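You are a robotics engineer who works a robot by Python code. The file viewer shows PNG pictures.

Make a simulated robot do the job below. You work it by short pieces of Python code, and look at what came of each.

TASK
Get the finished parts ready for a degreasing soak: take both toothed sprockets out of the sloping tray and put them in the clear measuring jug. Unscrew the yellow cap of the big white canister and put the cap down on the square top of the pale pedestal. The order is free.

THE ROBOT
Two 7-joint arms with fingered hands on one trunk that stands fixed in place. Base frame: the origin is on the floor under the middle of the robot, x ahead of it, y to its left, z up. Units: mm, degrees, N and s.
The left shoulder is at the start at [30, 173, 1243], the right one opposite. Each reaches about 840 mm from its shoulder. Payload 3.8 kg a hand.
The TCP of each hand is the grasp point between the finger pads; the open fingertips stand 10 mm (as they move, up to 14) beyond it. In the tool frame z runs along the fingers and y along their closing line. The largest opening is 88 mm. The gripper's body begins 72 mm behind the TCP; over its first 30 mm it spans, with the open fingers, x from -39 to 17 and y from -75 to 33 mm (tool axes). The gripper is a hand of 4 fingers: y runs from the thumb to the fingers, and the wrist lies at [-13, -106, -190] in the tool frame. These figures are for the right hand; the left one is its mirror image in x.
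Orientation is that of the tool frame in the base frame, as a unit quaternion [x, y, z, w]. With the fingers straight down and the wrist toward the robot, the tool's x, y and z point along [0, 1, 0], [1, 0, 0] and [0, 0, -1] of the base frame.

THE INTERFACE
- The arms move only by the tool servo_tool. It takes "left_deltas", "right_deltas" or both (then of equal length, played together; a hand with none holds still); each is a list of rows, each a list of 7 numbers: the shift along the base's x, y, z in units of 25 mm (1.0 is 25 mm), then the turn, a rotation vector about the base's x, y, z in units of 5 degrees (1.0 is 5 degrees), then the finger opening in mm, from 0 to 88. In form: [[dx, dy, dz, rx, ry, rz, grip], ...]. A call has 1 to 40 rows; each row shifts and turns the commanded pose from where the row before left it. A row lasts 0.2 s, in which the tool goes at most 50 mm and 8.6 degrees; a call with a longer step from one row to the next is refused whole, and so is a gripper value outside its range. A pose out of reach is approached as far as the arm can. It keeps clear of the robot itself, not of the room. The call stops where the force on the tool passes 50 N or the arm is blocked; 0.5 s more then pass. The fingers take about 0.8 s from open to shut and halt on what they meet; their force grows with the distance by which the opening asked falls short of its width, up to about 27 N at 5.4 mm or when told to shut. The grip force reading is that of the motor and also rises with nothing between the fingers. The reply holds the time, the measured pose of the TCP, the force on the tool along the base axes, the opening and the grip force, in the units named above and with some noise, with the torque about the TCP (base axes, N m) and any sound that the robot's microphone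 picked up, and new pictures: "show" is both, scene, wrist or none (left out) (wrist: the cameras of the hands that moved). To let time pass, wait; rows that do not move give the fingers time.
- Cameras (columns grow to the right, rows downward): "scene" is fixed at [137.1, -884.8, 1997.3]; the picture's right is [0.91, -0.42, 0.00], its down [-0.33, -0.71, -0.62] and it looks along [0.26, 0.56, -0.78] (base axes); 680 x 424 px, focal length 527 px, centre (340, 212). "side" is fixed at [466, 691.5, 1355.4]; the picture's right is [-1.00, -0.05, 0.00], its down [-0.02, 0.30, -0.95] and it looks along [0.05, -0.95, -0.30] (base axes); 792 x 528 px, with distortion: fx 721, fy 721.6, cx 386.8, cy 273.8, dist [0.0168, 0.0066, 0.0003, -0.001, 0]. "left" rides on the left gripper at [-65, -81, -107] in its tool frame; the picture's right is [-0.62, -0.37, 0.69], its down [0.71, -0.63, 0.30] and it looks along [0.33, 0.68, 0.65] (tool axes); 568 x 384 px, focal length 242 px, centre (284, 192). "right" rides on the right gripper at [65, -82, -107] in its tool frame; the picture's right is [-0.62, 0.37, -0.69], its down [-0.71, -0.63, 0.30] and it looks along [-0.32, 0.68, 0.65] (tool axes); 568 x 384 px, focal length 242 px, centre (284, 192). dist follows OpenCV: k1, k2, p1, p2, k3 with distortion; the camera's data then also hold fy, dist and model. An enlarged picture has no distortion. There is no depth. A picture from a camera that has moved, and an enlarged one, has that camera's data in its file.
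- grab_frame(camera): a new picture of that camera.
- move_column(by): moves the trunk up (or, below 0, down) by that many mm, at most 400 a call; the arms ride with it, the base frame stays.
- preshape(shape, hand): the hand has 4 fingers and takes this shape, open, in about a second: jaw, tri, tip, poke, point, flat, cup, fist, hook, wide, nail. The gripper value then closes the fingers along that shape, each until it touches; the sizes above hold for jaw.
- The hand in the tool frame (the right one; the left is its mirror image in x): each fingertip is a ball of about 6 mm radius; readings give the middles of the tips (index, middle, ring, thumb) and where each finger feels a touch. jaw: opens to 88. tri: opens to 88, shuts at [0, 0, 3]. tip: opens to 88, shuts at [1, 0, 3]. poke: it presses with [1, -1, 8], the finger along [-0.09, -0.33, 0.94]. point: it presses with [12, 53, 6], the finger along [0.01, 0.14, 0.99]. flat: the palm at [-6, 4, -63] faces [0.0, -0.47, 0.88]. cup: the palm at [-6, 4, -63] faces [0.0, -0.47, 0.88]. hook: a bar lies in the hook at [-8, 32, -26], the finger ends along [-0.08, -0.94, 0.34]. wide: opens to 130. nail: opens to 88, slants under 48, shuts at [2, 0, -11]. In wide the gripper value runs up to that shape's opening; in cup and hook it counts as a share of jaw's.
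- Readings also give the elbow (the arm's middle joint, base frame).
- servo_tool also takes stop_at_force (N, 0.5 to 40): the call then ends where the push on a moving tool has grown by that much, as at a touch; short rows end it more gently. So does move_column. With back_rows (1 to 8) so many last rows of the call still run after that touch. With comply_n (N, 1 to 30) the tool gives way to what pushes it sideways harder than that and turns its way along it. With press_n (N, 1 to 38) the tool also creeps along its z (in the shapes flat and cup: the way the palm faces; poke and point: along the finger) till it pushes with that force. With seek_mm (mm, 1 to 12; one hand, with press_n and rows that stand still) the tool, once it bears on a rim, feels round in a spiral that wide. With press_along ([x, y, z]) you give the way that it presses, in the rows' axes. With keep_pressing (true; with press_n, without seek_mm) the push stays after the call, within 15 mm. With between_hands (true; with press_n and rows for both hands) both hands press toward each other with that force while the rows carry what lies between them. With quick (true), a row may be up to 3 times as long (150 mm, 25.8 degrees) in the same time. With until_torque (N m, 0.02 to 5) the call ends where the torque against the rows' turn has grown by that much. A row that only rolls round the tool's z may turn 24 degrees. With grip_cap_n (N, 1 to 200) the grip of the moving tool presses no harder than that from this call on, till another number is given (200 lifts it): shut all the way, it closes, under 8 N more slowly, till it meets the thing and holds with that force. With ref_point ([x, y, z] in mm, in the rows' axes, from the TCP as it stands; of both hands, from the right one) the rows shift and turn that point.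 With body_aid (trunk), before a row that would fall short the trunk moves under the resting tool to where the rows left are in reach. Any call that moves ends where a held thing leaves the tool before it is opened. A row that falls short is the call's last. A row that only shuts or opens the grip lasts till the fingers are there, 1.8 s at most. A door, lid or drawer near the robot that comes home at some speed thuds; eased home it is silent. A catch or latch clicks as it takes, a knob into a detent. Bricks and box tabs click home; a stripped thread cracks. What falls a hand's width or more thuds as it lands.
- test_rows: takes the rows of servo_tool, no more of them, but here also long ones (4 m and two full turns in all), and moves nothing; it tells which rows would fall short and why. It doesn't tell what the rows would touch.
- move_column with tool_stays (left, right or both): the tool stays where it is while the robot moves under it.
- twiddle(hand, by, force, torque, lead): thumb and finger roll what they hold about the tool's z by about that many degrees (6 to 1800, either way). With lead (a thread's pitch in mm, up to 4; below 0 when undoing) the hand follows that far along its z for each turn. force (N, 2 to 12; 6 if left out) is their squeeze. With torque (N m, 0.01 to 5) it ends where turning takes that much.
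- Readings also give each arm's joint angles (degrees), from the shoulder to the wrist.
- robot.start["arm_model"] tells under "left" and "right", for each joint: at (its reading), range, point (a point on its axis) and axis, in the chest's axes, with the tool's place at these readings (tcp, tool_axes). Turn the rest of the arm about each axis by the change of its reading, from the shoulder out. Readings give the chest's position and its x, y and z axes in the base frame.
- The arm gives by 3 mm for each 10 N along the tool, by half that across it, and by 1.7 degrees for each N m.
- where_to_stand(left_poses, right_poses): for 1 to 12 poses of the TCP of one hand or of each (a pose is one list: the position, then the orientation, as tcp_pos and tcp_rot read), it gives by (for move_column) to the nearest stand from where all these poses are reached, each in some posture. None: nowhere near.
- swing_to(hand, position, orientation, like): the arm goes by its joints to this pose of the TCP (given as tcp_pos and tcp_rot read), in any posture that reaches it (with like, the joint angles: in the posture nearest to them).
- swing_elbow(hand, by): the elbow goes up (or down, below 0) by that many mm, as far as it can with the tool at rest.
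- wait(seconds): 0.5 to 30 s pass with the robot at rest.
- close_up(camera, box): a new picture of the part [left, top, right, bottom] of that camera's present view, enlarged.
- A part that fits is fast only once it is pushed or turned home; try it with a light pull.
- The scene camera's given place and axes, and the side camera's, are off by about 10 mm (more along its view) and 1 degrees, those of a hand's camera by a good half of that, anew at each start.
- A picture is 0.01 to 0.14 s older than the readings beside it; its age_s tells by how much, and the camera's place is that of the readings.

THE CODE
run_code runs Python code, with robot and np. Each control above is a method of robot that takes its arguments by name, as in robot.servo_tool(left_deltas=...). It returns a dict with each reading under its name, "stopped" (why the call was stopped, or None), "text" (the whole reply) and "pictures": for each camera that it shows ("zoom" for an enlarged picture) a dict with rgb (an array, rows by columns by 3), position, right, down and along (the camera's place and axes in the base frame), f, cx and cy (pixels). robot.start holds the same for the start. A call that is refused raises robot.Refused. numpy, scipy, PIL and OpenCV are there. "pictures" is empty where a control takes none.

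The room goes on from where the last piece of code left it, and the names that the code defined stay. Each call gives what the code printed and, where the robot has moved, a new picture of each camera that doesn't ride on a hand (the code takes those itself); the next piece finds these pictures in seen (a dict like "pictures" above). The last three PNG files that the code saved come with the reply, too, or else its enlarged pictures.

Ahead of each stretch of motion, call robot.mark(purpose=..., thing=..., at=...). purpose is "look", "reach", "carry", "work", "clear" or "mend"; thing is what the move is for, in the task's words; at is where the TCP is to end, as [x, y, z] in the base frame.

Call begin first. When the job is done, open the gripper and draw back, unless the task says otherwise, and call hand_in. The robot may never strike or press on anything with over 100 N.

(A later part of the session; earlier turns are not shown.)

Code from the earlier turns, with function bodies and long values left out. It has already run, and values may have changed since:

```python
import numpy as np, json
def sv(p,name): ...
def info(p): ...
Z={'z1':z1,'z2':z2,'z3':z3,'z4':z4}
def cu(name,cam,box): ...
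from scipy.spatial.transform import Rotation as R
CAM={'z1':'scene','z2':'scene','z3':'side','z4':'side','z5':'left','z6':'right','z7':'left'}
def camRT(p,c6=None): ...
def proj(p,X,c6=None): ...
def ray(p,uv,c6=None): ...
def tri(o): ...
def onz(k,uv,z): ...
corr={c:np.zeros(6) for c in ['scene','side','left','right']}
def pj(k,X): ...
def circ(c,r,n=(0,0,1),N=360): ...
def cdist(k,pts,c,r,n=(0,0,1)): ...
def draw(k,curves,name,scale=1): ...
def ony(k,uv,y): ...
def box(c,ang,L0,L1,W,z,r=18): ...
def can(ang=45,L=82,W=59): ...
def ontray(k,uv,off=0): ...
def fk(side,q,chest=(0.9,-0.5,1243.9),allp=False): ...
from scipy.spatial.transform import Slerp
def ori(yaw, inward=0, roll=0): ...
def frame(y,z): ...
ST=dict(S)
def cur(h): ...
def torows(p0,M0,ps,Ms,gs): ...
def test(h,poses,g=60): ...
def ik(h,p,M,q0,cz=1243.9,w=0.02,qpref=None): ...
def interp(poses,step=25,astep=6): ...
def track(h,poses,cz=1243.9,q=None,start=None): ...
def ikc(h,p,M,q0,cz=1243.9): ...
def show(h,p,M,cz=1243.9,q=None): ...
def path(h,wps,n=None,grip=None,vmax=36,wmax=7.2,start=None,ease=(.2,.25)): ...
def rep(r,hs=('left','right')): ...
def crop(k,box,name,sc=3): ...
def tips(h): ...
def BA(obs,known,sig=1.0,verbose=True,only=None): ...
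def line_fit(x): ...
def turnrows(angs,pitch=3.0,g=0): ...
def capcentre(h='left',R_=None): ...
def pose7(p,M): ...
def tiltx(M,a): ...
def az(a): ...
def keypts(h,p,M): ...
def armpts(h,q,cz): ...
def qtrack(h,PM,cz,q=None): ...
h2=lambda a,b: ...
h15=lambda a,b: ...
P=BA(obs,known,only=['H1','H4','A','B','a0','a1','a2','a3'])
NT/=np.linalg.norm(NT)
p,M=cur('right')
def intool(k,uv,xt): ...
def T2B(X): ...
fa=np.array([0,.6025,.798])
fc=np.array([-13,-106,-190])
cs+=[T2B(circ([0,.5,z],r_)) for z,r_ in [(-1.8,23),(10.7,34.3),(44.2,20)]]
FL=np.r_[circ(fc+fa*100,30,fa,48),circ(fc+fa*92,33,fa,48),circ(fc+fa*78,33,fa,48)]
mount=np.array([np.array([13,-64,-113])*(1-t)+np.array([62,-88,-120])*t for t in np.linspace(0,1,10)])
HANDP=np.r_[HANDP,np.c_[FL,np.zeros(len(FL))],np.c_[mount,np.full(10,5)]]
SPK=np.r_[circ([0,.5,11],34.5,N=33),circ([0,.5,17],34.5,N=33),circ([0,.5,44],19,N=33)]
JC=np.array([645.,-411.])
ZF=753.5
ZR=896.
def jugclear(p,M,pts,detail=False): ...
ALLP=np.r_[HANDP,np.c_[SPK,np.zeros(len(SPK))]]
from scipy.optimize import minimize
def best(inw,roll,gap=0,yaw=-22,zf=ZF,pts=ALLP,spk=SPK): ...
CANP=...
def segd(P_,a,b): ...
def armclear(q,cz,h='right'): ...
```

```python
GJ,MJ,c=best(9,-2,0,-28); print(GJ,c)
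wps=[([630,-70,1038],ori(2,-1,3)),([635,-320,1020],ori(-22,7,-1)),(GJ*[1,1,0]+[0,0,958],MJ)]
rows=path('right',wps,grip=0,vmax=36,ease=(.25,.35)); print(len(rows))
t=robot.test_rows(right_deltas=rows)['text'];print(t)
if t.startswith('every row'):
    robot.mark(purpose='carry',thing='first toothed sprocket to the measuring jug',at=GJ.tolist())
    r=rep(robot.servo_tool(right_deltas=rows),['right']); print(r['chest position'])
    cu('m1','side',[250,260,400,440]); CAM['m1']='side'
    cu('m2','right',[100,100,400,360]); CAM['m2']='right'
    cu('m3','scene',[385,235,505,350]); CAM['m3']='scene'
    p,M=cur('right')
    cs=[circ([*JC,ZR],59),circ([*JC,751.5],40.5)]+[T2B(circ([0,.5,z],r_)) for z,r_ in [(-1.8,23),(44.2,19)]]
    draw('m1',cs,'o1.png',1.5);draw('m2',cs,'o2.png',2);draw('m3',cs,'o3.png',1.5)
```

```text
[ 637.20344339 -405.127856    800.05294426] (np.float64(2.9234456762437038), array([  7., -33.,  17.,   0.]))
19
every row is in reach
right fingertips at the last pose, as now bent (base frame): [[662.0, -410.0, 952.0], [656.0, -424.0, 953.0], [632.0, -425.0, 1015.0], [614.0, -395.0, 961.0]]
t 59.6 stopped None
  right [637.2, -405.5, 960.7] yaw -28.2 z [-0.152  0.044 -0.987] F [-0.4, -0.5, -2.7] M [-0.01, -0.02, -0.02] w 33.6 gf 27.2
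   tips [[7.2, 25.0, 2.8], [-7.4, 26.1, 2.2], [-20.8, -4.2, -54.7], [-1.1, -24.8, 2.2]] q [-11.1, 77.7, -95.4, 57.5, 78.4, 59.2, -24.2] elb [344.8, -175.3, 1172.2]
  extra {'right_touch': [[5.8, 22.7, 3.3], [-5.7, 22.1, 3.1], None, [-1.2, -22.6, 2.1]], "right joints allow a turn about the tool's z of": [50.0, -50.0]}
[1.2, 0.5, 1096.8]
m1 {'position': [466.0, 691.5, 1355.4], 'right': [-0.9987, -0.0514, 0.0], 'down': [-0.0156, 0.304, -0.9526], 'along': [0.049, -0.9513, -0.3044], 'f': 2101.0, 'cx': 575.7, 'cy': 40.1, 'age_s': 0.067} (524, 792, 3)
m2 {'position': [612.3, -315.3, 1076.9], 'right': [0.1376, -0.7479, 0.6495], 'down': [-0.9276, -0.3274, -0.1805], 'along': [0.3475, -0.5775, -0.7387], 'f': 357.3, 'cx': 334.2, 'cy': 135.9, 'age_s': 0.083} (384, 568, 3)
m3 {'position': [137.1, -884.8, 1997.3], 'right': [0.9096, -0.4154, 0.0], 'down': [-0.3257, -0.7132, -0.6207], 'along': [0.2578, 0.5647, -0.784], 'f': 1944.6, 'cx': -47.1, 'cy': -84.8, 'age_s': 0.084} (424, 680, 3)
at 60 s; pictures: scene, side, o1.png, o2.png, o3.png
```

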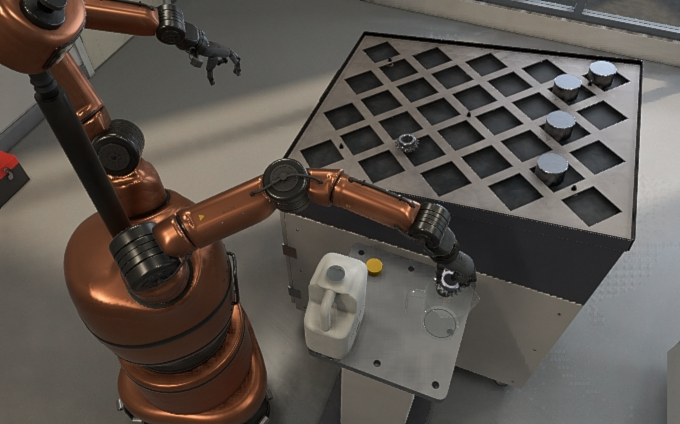

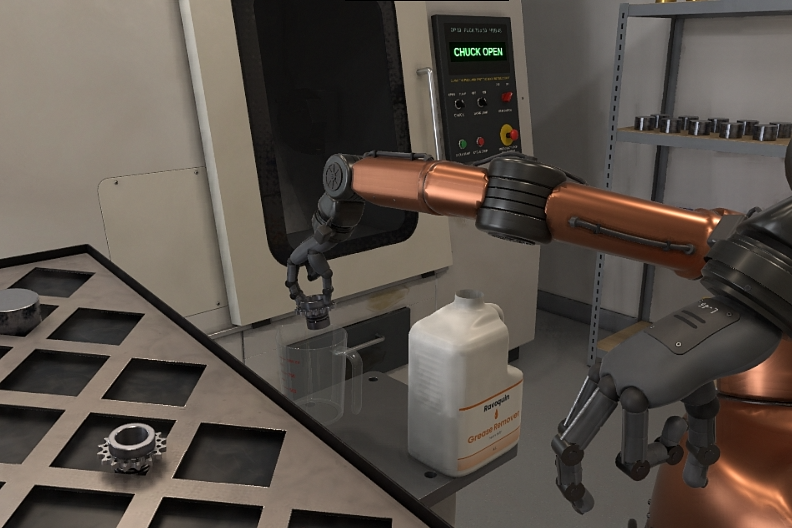

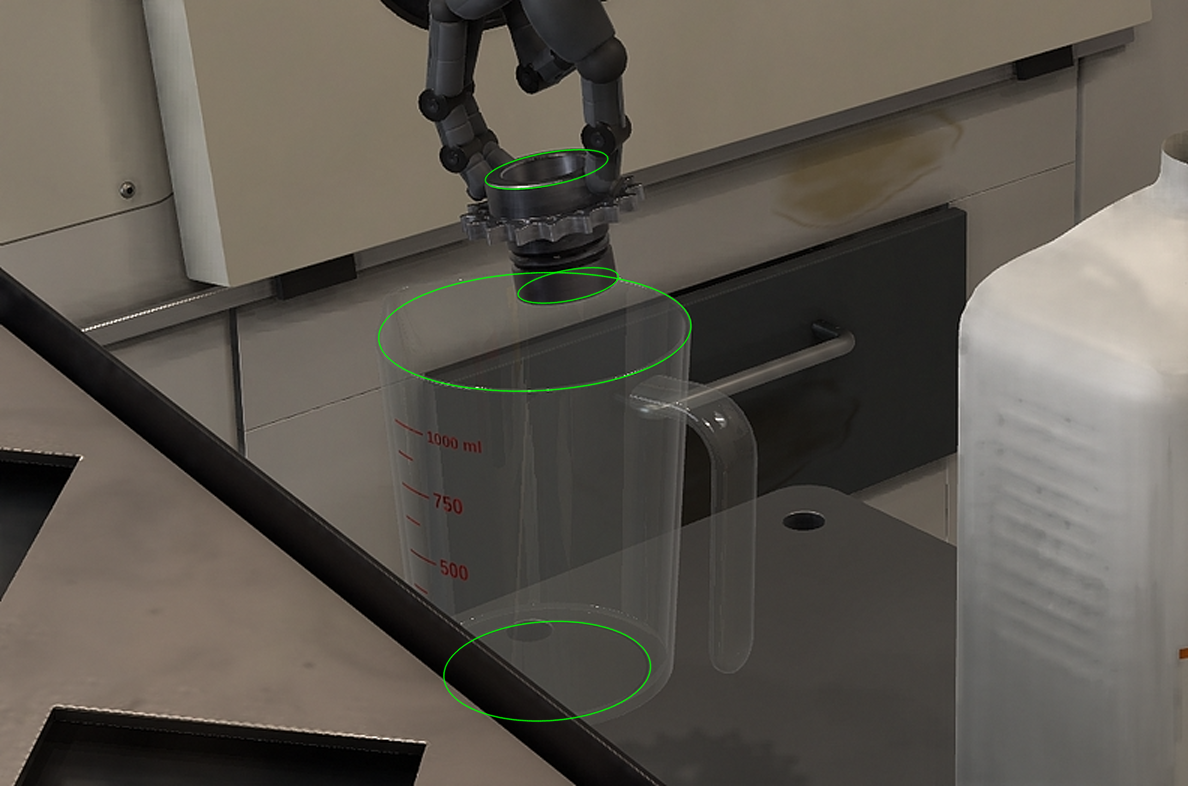

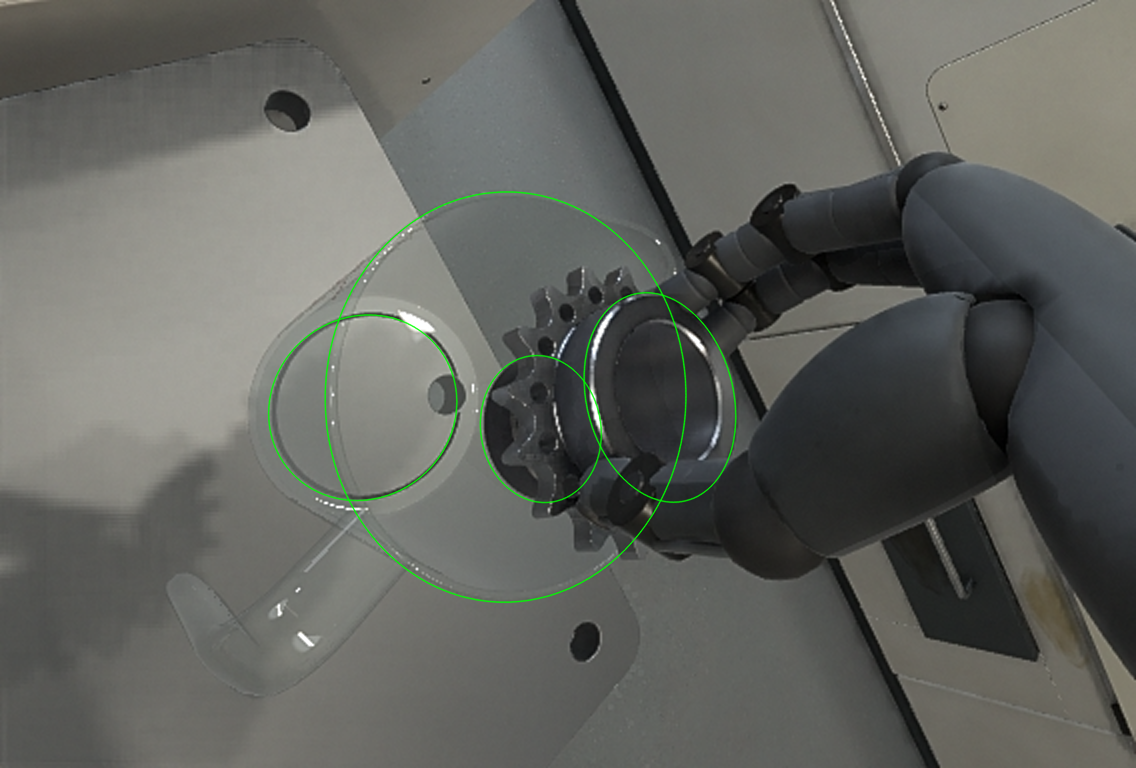

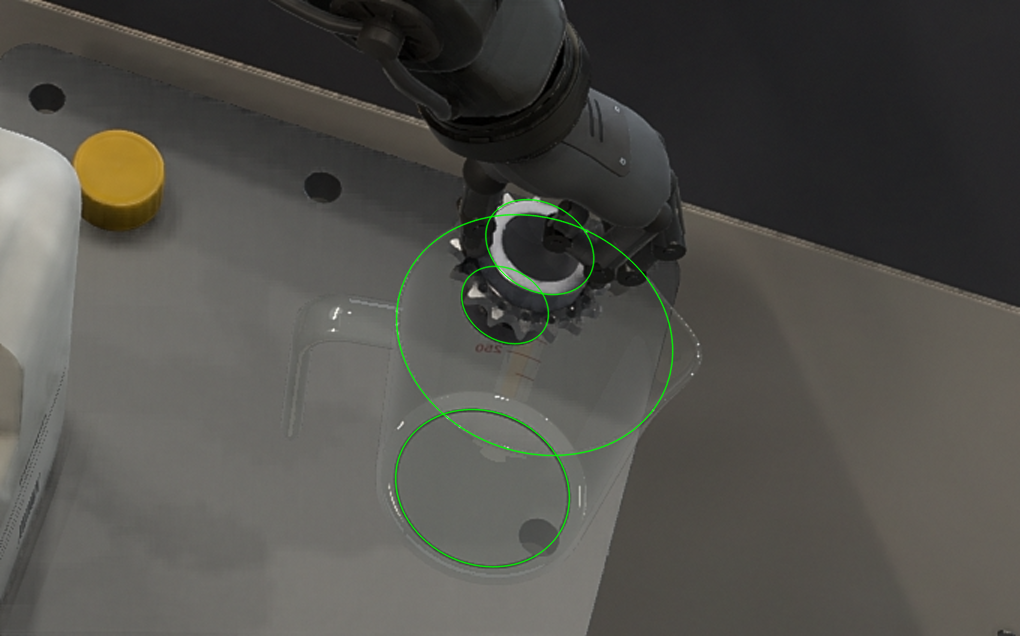

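```python
print([round(jugclear(np.array([GJ[0],GJ[1],z]),MJ,ALLP),1) for z in range(950,799,-10)])
rows=path('right',[(np.array([GJ[0],GJ[1],842]),MJ)],n=10,grip=0,ease=(.3,.4))
r=rep(robot.servo_tool(right_deltas=rows),['right'])
print(armclear(np.array(r['right_joint angles']),r['chest position'][2]))
cu('m1','side',[250,200,560,440]); CAM['m1']='side'
cu('m2','right',[40,40,440,384]); CAM['m2']='right'
cu('m3','scene',[385,235,505,350]); CAM['m3']='scene'
```

```text
[np.float64(25.3), np.float64(21.9), np.float64(21.1), np.float64(15.5), np.float64(10.7), np.float64(9.9), np.float64(9.2), np.float64(8.5), np.float64(7.8), np.float64(7.1), np.float64(6.4), np.float64(5.7), np.float64(5.0), np.float64(4.3), np.float64(3.6), np.float64(2.9)]
t 61.9 stopped None
  right [634.3, -405.3, 840.6] yaw -27.8 z [-0.158  0.044 -0.987] F [-0.2, 0.0, -3.2] M [0.0, -0.01, -0.01] w 33.1 gf 26.9
   tips [[7.4, 25.9, 2.7], [-7.4, 26.1, 2.2], [-20.8, -4.2, -54.7], [0.3, -25.2, 1.9]] q [-6.9, 87.6, -89.6, 58.6, 86.6, 49.3, -28.7] elb [352.8, -175.9, 1115.2]
  extra {'right_touch': [[5.8, 22.2, 3.9], [-6.5, 23.0, 3.0], None, [0.8, -21.7, 2.4]], "right joints allow a turn about the tool's z of": [50.0, -50.0]}
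(53, 54, 102, 88, array([ 355., -175., 1113.]))
m1 {'position': [466.0, 691.5, 1355.4], 'right': [-0.9987, -0.0514, 0.0], 'down': [-0.0156, 0.304, -0.9526], 'along': [0.049, -0.9513, -0.3044], 'f': 1575.8, 'cx': 356.0, 'cy': 161.0, 'age_s': 0.092} (524, 792, 3)
m2 {'position': [610.5, -314.8, 956.4], 'right': [0.1441, -0.7512, 0.6442], 'down': [-0.9274, -0.3296, -0.1769], 'along': [0.3453, -0.5719, -0.7442], 'f': 270.1, 'cx': 317.0, 'cy': 169.7, 'age_s': 0.075} (384, 568, 3)
m3 {'position': [137.1, -884.8, 1997.3], 'right': [0.9096, -0.4154, 0.0], 'down': [-0.3257, -0.7132, -0.6207], 'along': [0.2578, 0.5647, -0.784], 'f': 1944.6, 'cx': -47.1, 'cy': -84.8, 'age_s': 0.076} (424, 680, 3)
at 62 s; pictures: scene, side, m1.png, m2.png, m3.png
```

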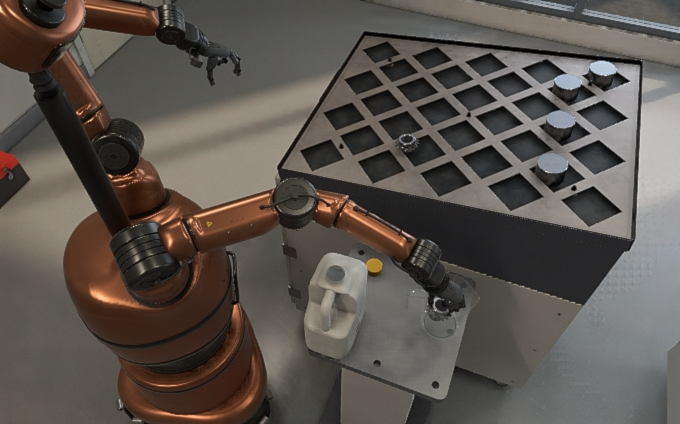

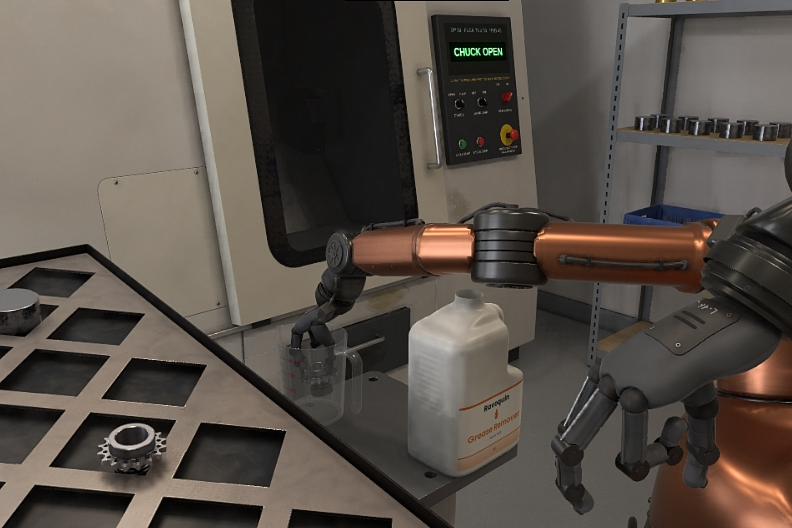

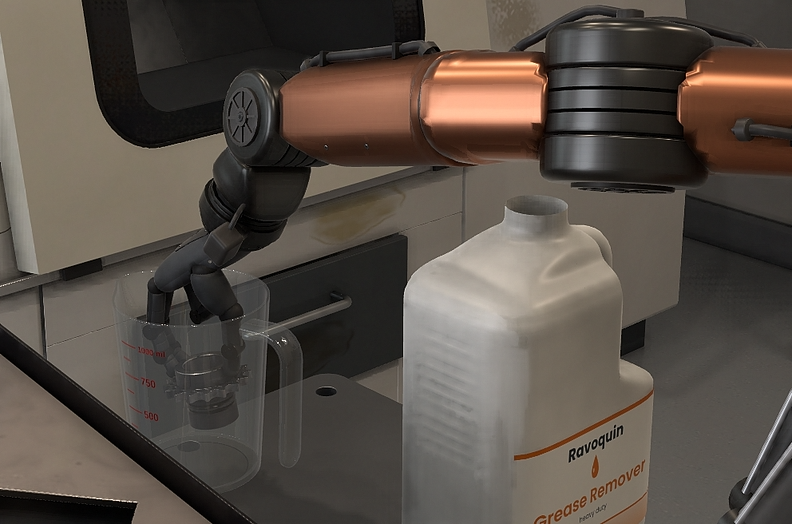

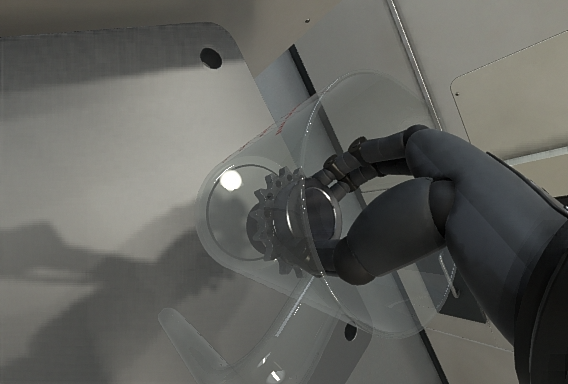

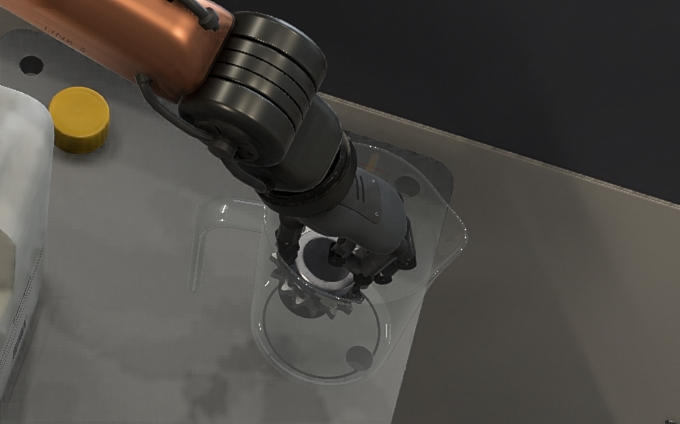

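```python
p,M=cur('right')
rows=path('right',[(np.array([p[0]+2.2,p[1]+0.2,822]),MJ),(np.array([p[0]+2.4,p[1]+0.2,796]),MJ)],n=12,grip=0,ease=(.05,.45))
r=rep(robot.servo_tool(right_deltas=rows,stop_at_force=2),['right'])
print(armclear(np.array(r['right_joint angles']),r['chest position'][2]))
cu('m1','side',[260,290,390,440]); CAM['m1']='side'
cu('m2','right',[40,40,440,384]); CAM['m2']='right'
cu('m3','scene',[385,245,495,350]); CAM['m3']='scene'
p,M=cur('right')
cs=[circ([*JC,ZR],59),circ([*JC,751.5],40.5)]+[T2B(circ([0,.5,z],r_)) for z,r_ in [(44.2,19)]]
draw('m1',cs,'o1.png',1.5);draw('m2',cs,'o2.png',2);draw('m3',cs,'o3.png',1.5)
```

```text
t 64.4 stopped stopped in row 10 (right hand): the force on the tool changed by as much as was asked; the commanded pose now lies on the row's line, as far along as the tool got
  right [639.6, -404.6, 804.1] yaw -27.8 z [-0.155  0.044 -0.987] F [-0.4, -0.1, -1.3] M [0.0, 0.01, -0.01] w 33.1 gf 26.9
   tips [[7.0, 25.5, 2.6], [-7.4, 26.1, 2.2], [-20.8, -4.2, -54.7], [0.3, -25.2, 1.9]] q [-3.8, 90.4, -87.3, 54.4, 86.6, 46.0, -27.1] elb [352.1, -185.2, 1090.9]
  extra {'right_touch': [[5.2, 23.1, 3.9], [-5.8, 22.9, 2.8], None, [-0.2, -21.7, 2.2]], "right joints allow a turn about the tool's z of": [40.0, -40.0], 'stopped in row 10 (right hand)': "the force on the tool changed by as much as was asked; the commanded pose now lies on the row's line, as far along as the tool got"}
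(35, 32, 81, 71, array([ 355., -186., 1091.]))
m1 {'position': [466.0, 691.5, 1355.4], 'right': [-0.9987, -0.0514, 0.0], 'down': [-0.0156, 0.304, -0.9526], 'along': [0.049, -0.9513, -0.3044], 'f': 2521.3, 'cx': 611.6, 'cy': -56.5, 'age_s': 0.081} (524, 792, 3)
m2 {'position': [613.8, -314.8, 920.3], 'right': [0.1426, -0.7512, 0.6445], 'down': [-0.9275, -0.3287, -0.178], 'along': [0.3455, -0.5723, -0.7437], 'f': 270.1, 'cx': 317.0, 'cy': 169.7, 'age_s': 0.064} (384, 568, 3)
m3 {'position': [137.1, -884.8, 1997.3], 'right': [0.9096, -0.4154, 0.0], 'down': [-0.3257, -0.7132, -0.6207], 'along': [0.2578, 0.5647, -0.784], 'f': 2129.8, 'cx': -63.8, 'cy': -133.3, 'age_s': 0.065} (424, 680, 3)
at 64 s; pictures: scene, side, o1.png, o2.png, o3.png
```

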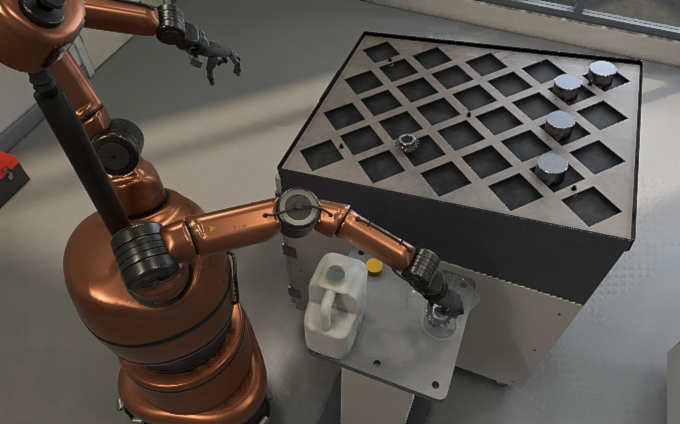

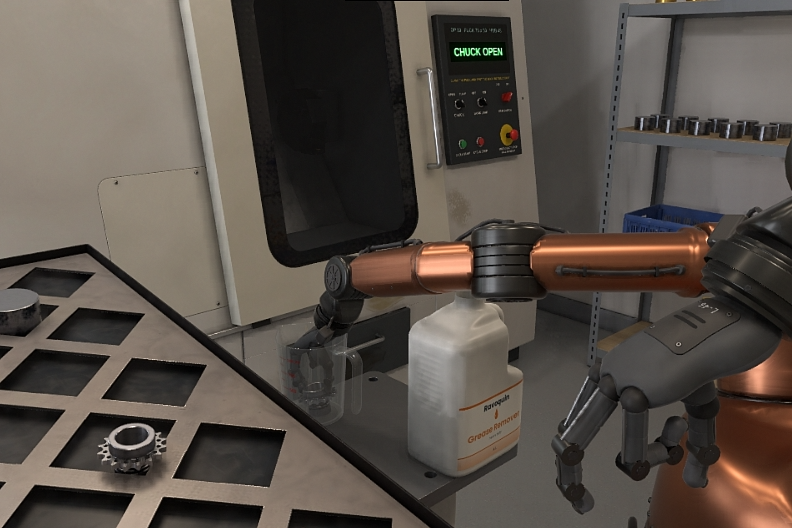

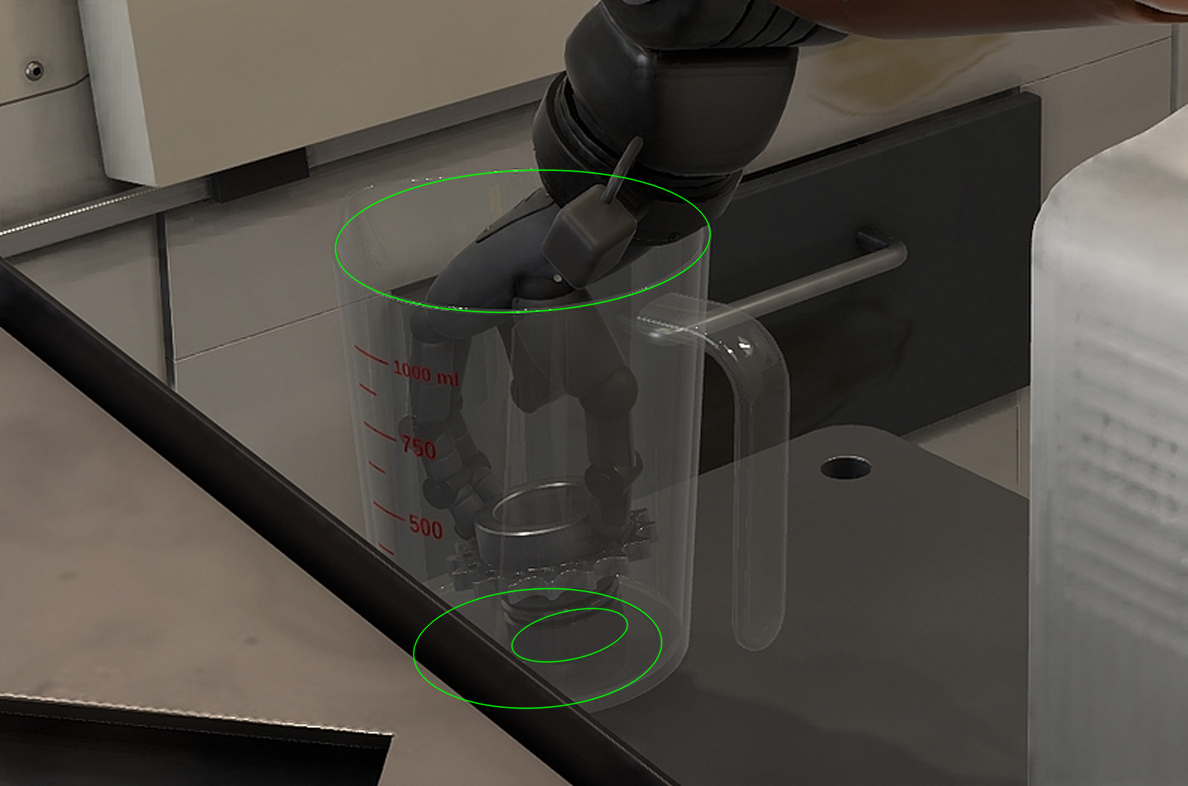

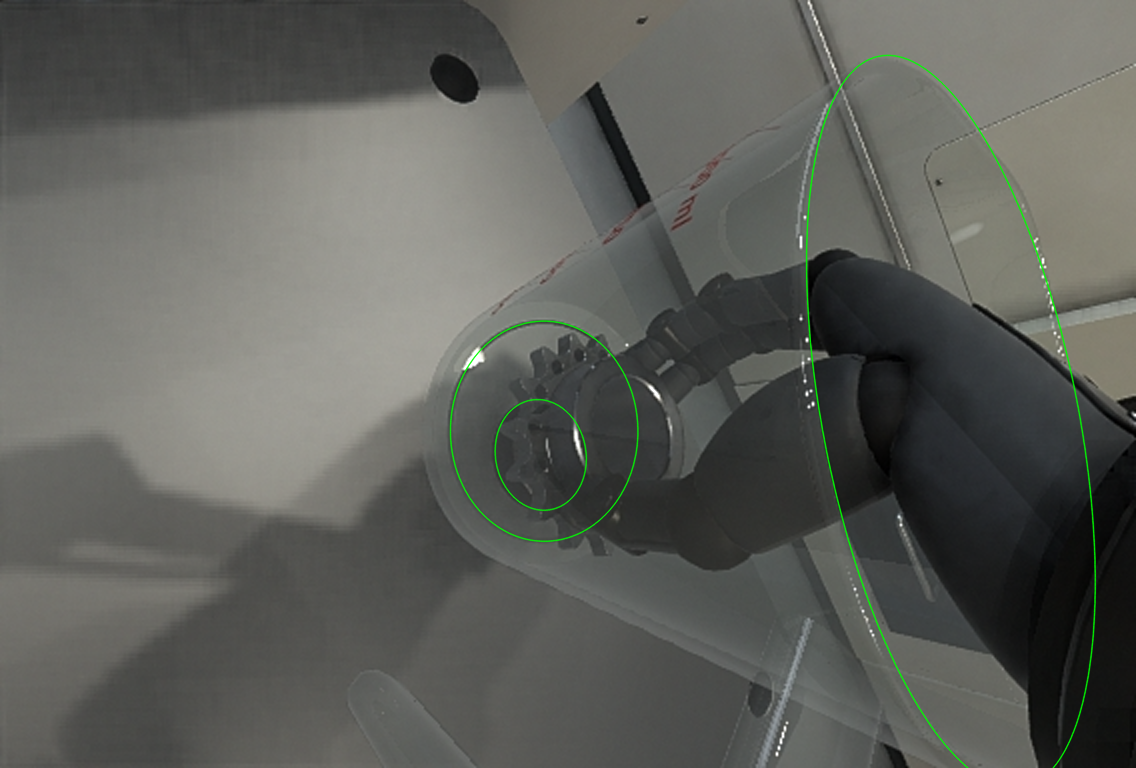

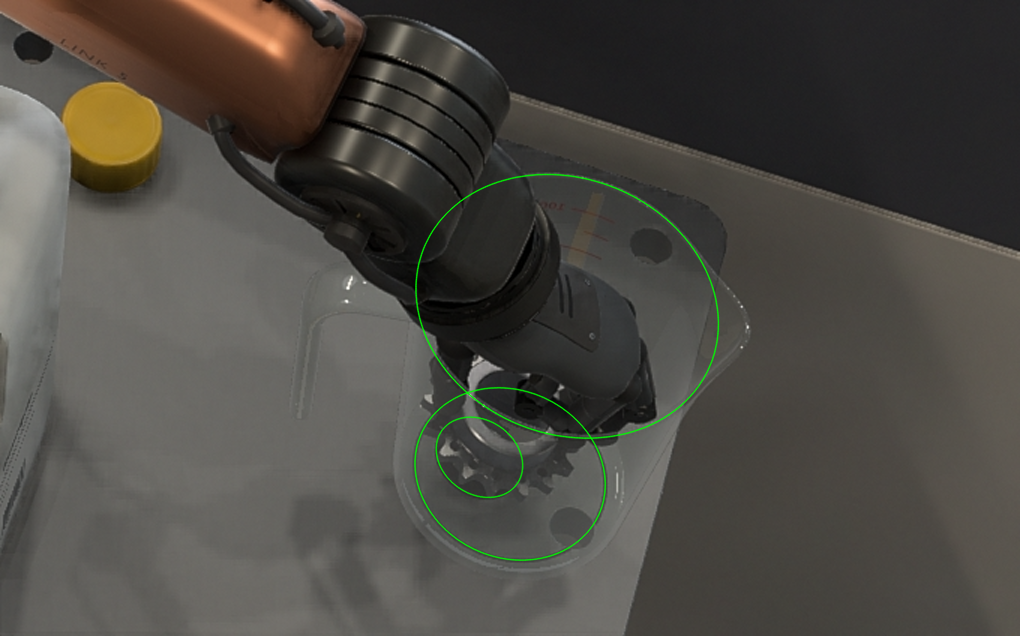

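```python
robot.mark(purpose='clear',thing='first toothed sprocket in the measuring jug',at=[637,-405,940])
r=rep(robot.servo_tool(right_deltas=[[0]*6+[54]]),['right'])
p,M=cur('right')
if not r['stopped'] and r['right_grip_width']>48:
    rows=path('right',[(p+[-2,1,20],M),(p+[-2,1,130],M)],n=10,grip=54,ease=(.6,.15))
    r=rep(robot.servo_tool(right_deltas=rows),['right'])
cu('m1','side',[260,290,390,440]); CAM['m1']='side'
cu('m2','right',[100,100,400,360]); CAM['m2']='right'
cu('m3','scene',[385,245,495,350]); CAM['m3']='scene'
cs=[circ([*JC,ZR],59),circ([*JC,751.5],40.5)]
draw('m1',cs,'o1.png',1.5);draw('m2',cs,'o2.png',2);draw('m3',cs,'o3.png',1.5)
```

```text
t 65.7 stopped None
  right [638.6, -406.0, 803.2] yaw -27.8 z [-0.158  0.044 -0.987] F [0.3, -0.8, 0.4] M [0.01, 0.0, 0.01] w 55.4 gf 0.0
   tips [[6.9, 32.7, 2.7], [-7.0, 33.2, 3.6], [-21.0, -6.5, -46.9], [0.4, -36.1, 2.5]] q [-3.8, 90.3, -87.4, 54.4, 86.5, 46.1, -27.0] elb [352.1, -185.2, 1090.9]
  extra {'left_mean force': [0.15, 0.0, 0.18], 'right_mean force': [0.05, -0.17, -0.78], "right joints allow a turn about the tool's z of": [40.0, -40.0]}
t 68.9 stopped None
  right [637.8, -404.1, 933.2] yaw -27.8 z [-0.155  0.044 -0.987] F [-0.2, 0.6, -0.5] M [0.0, -0.03, 0.0] w 54.9 gf 0.1
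   tips [[6.9, 32.7, 2.7], [-7.0, 33.2, 3.6], [-20.5, -6.0, -46.3], [-0.2, -34.0, 3.7]] q [-10.2, 79.7, -92.8, 58.3, 79.4, 56.2, -25.4] elb [348.0, -173.4, 1168.1]
  extra {"right joints allow a turn about the tool's z of": [50.0, -50.0]}
m1 {'position': [466.0, 691.5, 1355.4], 'right': [-0.9987, -0.0514, 0.0], 'down': [-0.0156, 0.304, -0.9526], 'along': [0.049, -0.9513, -0.3044], 'f': 2521.3, 'cx': 611.6, 'cy': -56.5, 'age_s': 0.065} (524, 792, 3)
m2 {'position': [611.3, -314.7, 1049.8], 'right': [0.1428, -0.7502, 0.6455], 'down': [-0.9278, -0.3287, -0.1767], 'along': [0.3447, -0.5737, -0.743], 'f': 357.3, 'cx': 334.2, 'cy': 135.9, 'age_s': 0.081} (384, 568, 3)
m3 {'position': [137.1, -884.8, 1997.3], 'right': [0.9096, -0.4154, 0.0], 'down': [-0.3257, -0.7132, -0.6207], 'along': [0.2578, 0.5647, -0.784], 'f': 2129.8, 'cx': -63.8, 'cy': -133.3, 'age_s': 0.082} (424, 680, 3)
at 69 s; pictures: scene, side, o1.png, o2.png, o3.png
```

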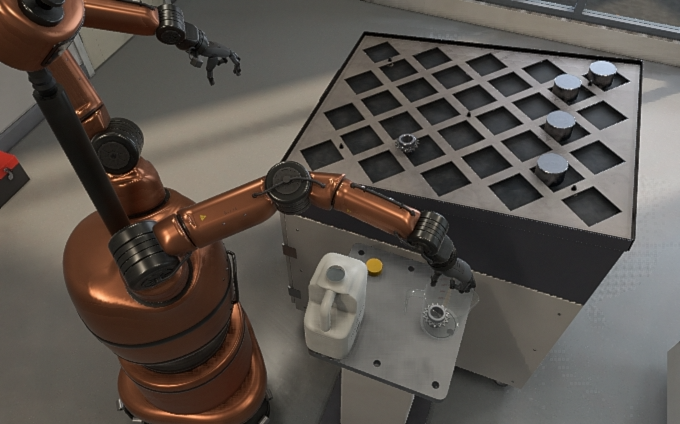

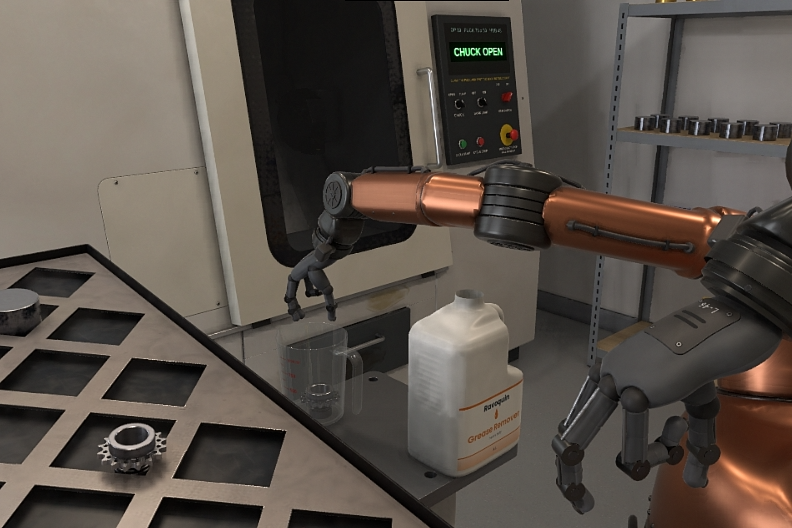

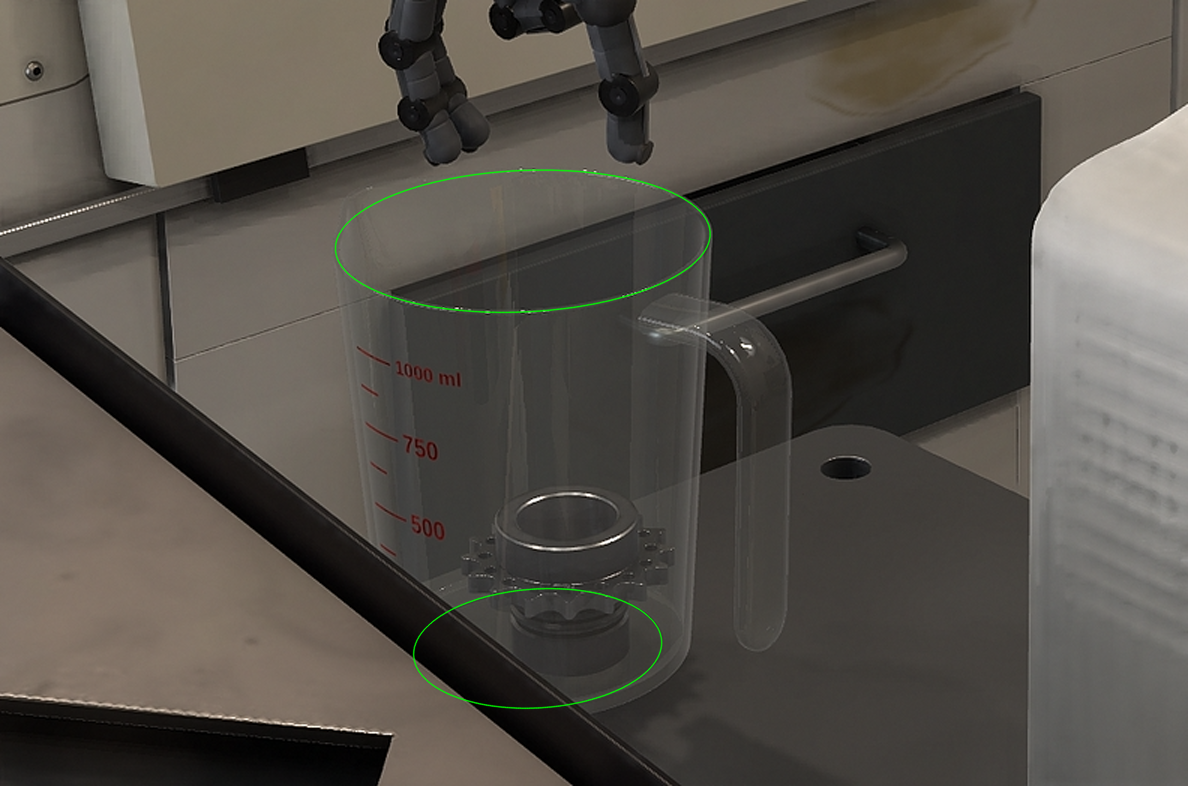

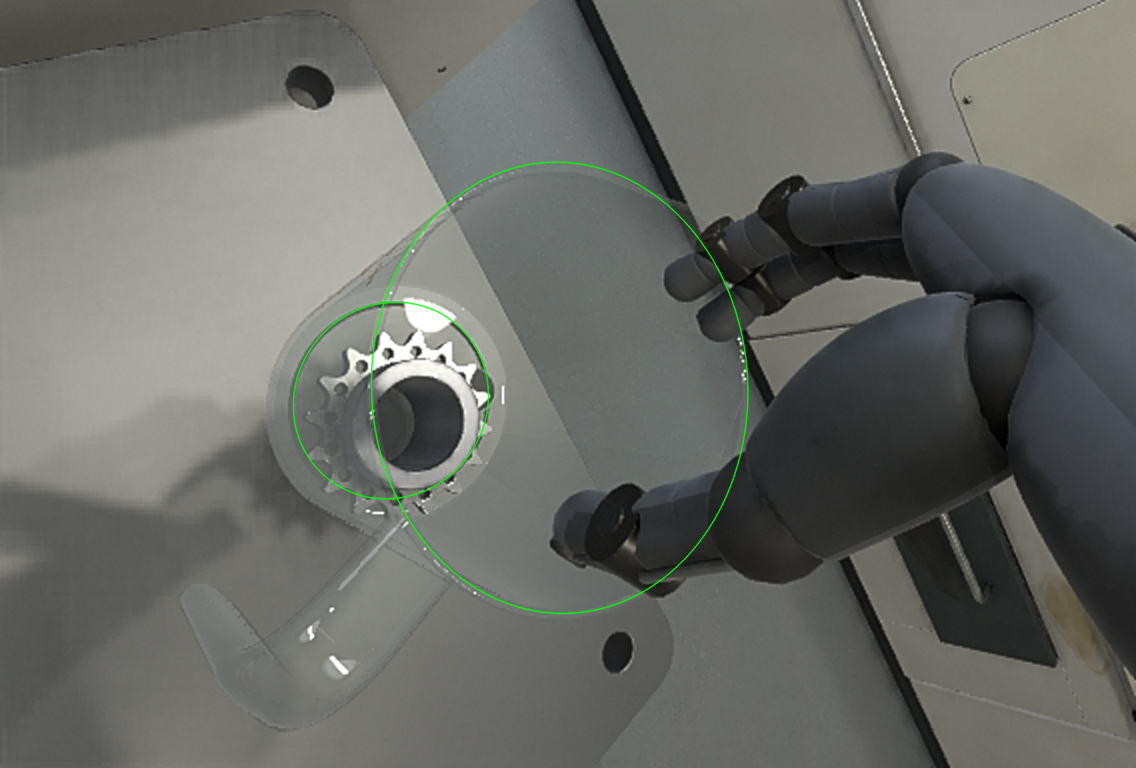

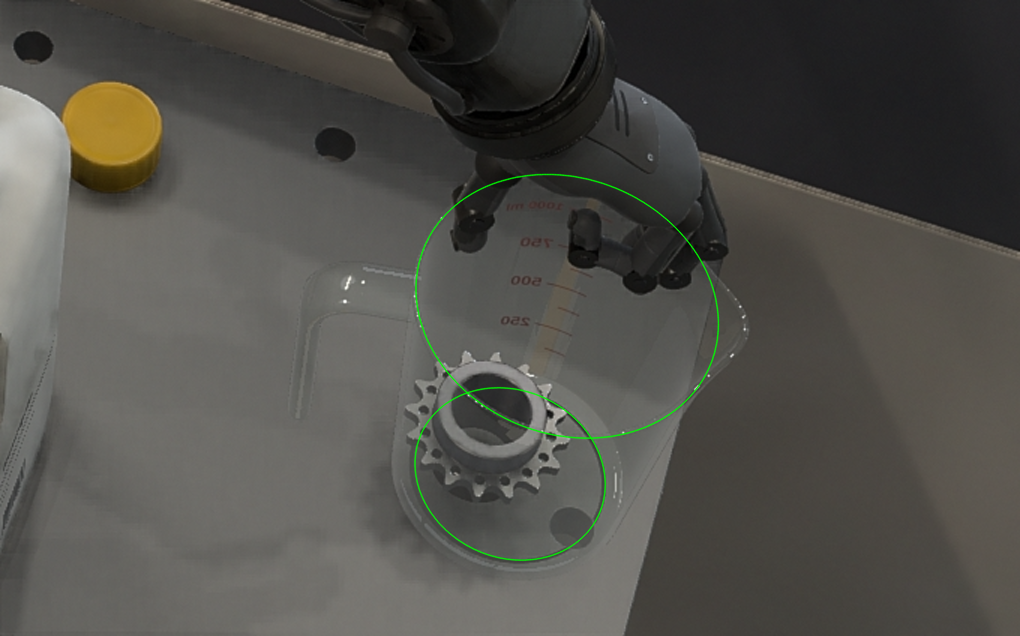

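```python
A2=tri({'m1':h15(568,518),'m2':h2(417,423),'m3':h15(491,407)}); print('A in jug',A2.round(1))
B=P['B'].copy(); cz=ST['chest position'][2]; SH=np.array([30.7,-173.9,cz])
def wristd(p,M): w=p+M@np.array([-13,-106,-190.]); return np.linalg.norm(w-SH).round(1),np.linalg.norm((w-SH)[:2]).round(1),w[2].round()
def tilty(M,a): return M@R.from_euler('y',a,degrees=True).as_matrix()
for name,rel,off,dep,ry in [('hub',0,0,2,0),('hub',3,0,1,0),('hub',4,0,1,-10),('hub',4,0,1,12),('teeth',9,6,7,0),('teeth',12,6,8,0),('wall',0,19.5,2,0),('wall',4,19.5,2,0),('wall',8,19.5,2,0)]:
    bestd=None
    for a in range(-20,50,2):
        F=frame(az(a),-NT); M=tilty(tiltx(F,-rel),ry); p=B-dep*NT-off*F[:,1]; d=wristd(p,M)
        if bestd is None or d[0]<bestd[0][0]: bestd=(d,a,p,M)
    d,a,p,M=bestd; print(name,rel,ry,'yaw',a,d)
    p0,M0=cur('right'); rows=torows(p0,M0,[p0+[10,60,90],np.array([700,-80,1050.]),p+30*NT,p],[M0,M,M,M],[55]*4)
    print('    ',robot.test_rows(right_deltas=rows)['text'].split('right fingertips')[0].strip())
```

```text
A in jug [ 632.  -401.7  803. ]
hub 0 0 yaw 10 (np.float64(649.7), np.float64(648.0), np.float64(1148.0))
     right hand would fall short: row 3, 4 (row 3: the arm is stretched; short by 44.0 mm and 0.0 degrees; no clear posture reaches the last pose from here; it does with the tool turned by [5.0, -29.0, 3.0] degrees about the base axes; with body_aid the robot looks for a place from which the rows are in reach)
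hub 3 0 yaw 10 (np.float64(639.9), np.float64(638.6), np.float64(1142.0))
     right hand would fall short: row 3, 4 (row 3: the arm is stretched; short by 25.0 mm and 0.0 degrees; no clear posture reaches the last pose from here; it does with the tool turned by [5.0, -29.0, 3.0] degrees about the base axes; with body_aid the robot looks for a place from which the rows are in reach)
hub 4 -10 yaw 26 (np.float64(635.8), np.float64(634.6), np.float64(1139.0))
     right hand would fall short: row 3, 4 (row 3: the arm is stretched; short by 19.0 mm and 0.0 degrees; no clear posture reaches the last pose from here; it does with the tool turned by [12.0, -26.0, 9.0] degrees about the base axes; with body_aid the robot looks for a place from which the rows are in reach)
hub 4 12 yaw -8 (np.float64(626.9), np.float64(626.1), np.float64(1133.0))
     right hand would fall short: row 3 (row 3: the arm is stretched; short by 5.0 mm and 0.0 degrees; no clear posture reaches the last pose from here; it does with the tool turned by [18.0, -24.0, 1.0] degrees about the base axes; with body_aid the robot looks for a place from which the rows are in reach)
teeth 9 0 yaw 12 (np.float64(615.5), np.float64(615.1), np.float64(1122.0))
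     every row is in reach
teeth 12 0 yaw 12 (np.float64(607.0), np.float64(606.8), np.float64(1113.0))
     every row is in reach
wall 0 0 yaw 10 (np.float64(630.4), np.float64(628.7), np.float64(1146.0))
     right hand would fall short: row 3, 4 (row 3: the arm is stretched; short by 12.0 mm and 0.0 degrees; no clear posture reaches the last pose from here; it does with the tool turned by [24.0, -17.0, 4.0] degrees about the base axes; with body_aid the robot looks for a place from which the rows are in reach)
wall 4 0 yaw 12 (np.float64(617.3), np.float64(616.1), np.float64(1138.0))
     every row is in reach
wall 8 0 yaw 12 (np.float64(604.9), np.float64(604.3), np.float64(1129.0))
     every row is in reach
at 69 s; pictures: scene, side
```

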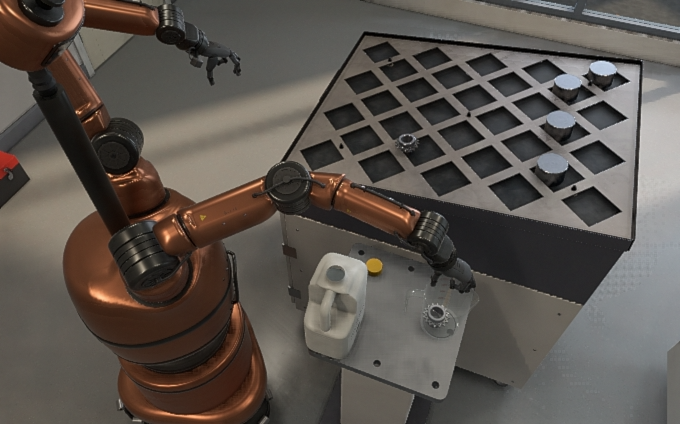

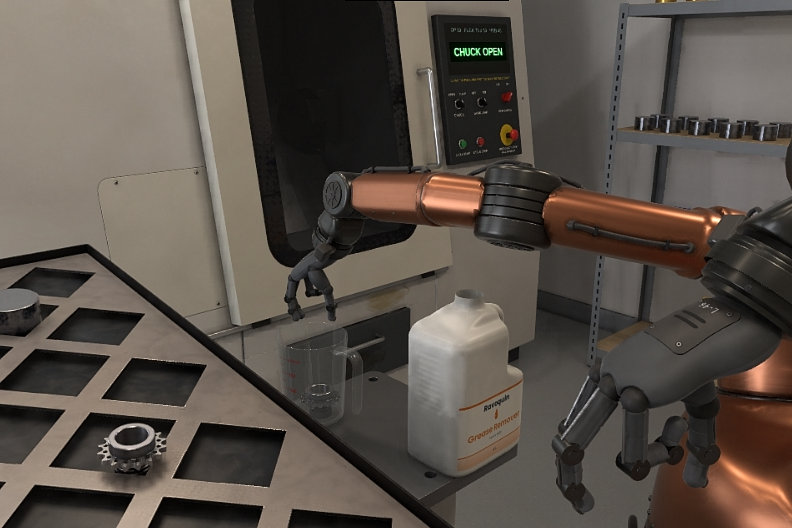

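```python
FB=frame(az(11),-NT); MB=tiltx(FB,-12); GB=B-8.7*NT-6.1*FB[:,1]; PB=GB+42*NT
print(GB,wristd(GB,MB),wristd(PB,MB),wristd(GB+60*NT,MB))
tt=np.array([[7,40,3],[-7,40,3],[0,-40,3]])@MB.T+GB; print('tips in sprocket frame',((tt-B)@FB).round(1))
p,M=cur('right')
wps=[(p+[8,60,75],ori(-22,5,0)),([715,-110,1045],Slerp([0,1],R.from_matrix([M,MB]))(.85).as_matrix()),(PB,MB)]
rows=path('right',wps,grip=[(0,54),(1,68)],vmax=36,ease=(.2,.35)); print(len(rows))
qq=qtrack('right',path.last,cz); print(qq[-1],[armclear(q,cz)[:4] for q,e in qq[::4]])
t=robot.test_rows(right_deltas=rows)['text'];print(t)
if t.startswith('every row'):
    robot.mark(purpose='reach',thing='second toothed sprocket',at=GB.tolist())
    r=rep(robot.servo_tool(right_deltas=rows),['right']); print(r['chest position'])
    cu('n1','right',[150,130,380,340]); CAM['n1']='right'
    cu('n2','side',[50,350,230,490]); CAM['n2']='side'
    cs=[circ(B,23,NT),circ(B,16,NT),circ(B-12.5*NT,34.3,NT)]+list(tips('right'))
    draw('n1',cs,'o1.png',2);draw('n2',cs,'o2.png',1.5)
```

```text
[759.83716507  38.20324189 958.05395507] (np.float64(606.9), np.float64(606.8), np.float64(1112.0)) (np.float64(607.0), np.float64(604.6), np.float64(1154.0)) (np.float64(607.9), np.float64(603.7), np.float64(1172.0))
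tips in sprocket frame [[  7.   33.6   3.3]
 [ -7.   33.6   3.3]
 [  0.  -44.6  20. ]]
20
(array([-38.08803565,  92.71086758, -93.3551121 ,  39.90404414,
        84.88181059,  37.15692025, -21.04250965]), np.float64(0.0008689394168030783)) [(115, 112, 144, 133), (176, 183, 211, 141), (219, 245, 263, 192), (273, 279, 276, 267), (279, 260, 256, 298)]
every row is in reach
right fingertips at the last pose, as now bent (base frame): [[786.0, 55.0, 1005.0], [789.0, 42.0, 1007.0], [740.0, 22.0, 1045.0], [724.0, 34.0, 988.0]]
t 73.2 stopped None
  right [755.3, 41.0, 1001.3] yaw 12.1 z [ 0.292 -0.05  -0.955] F [-0.2, 0.2, -0.4] M [0.0, 0.0, 0.02] w 69.1 gf 0.1
   tips [[7.9, 38.7, 3.8], [-6.8, 40.1, 2.9], [-20.5, -6.0, -46.3], [0.4, -41.6, 3.5]] q [-38.5, 91.9, -91.8, 40.7, 83.2, 36.4, -20.9] elb [304.9, -8.5, 1148.2]
  extra {"right joints allow a turn about the tool's z of": [20.0, -30.0]}
[-0.0, 0.2, 1098.3]
n1 {'position': [635.5, 92.2, 1072.8], 'right': [0.2566, -0.4982, 0.8282], 'down': [-0.374, -0.8413, -0.3901], 'along': [0.8912, -0.2097, -0.4022], 'f': 442.4, 'cx': 318.7, 'cy': 113.4, 'age_s': 0.081} (384, 568, 3)
n2 {'position': [466.0, 691.5, 1355.4], 'right': [-0.9987, -0.0514, 0.0], 'down': [-0.0156, 0.304, -0.9526], 'along': [0.049, -0.9513, -0.3044], 'f': 2704.6, 'cx': 1317.2, 'cy': -284.2, 'age_s': 0.065} (524, 792, 3)
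at 73 s; pictures: scene, side, n2.png, o1.png, o2.png
```

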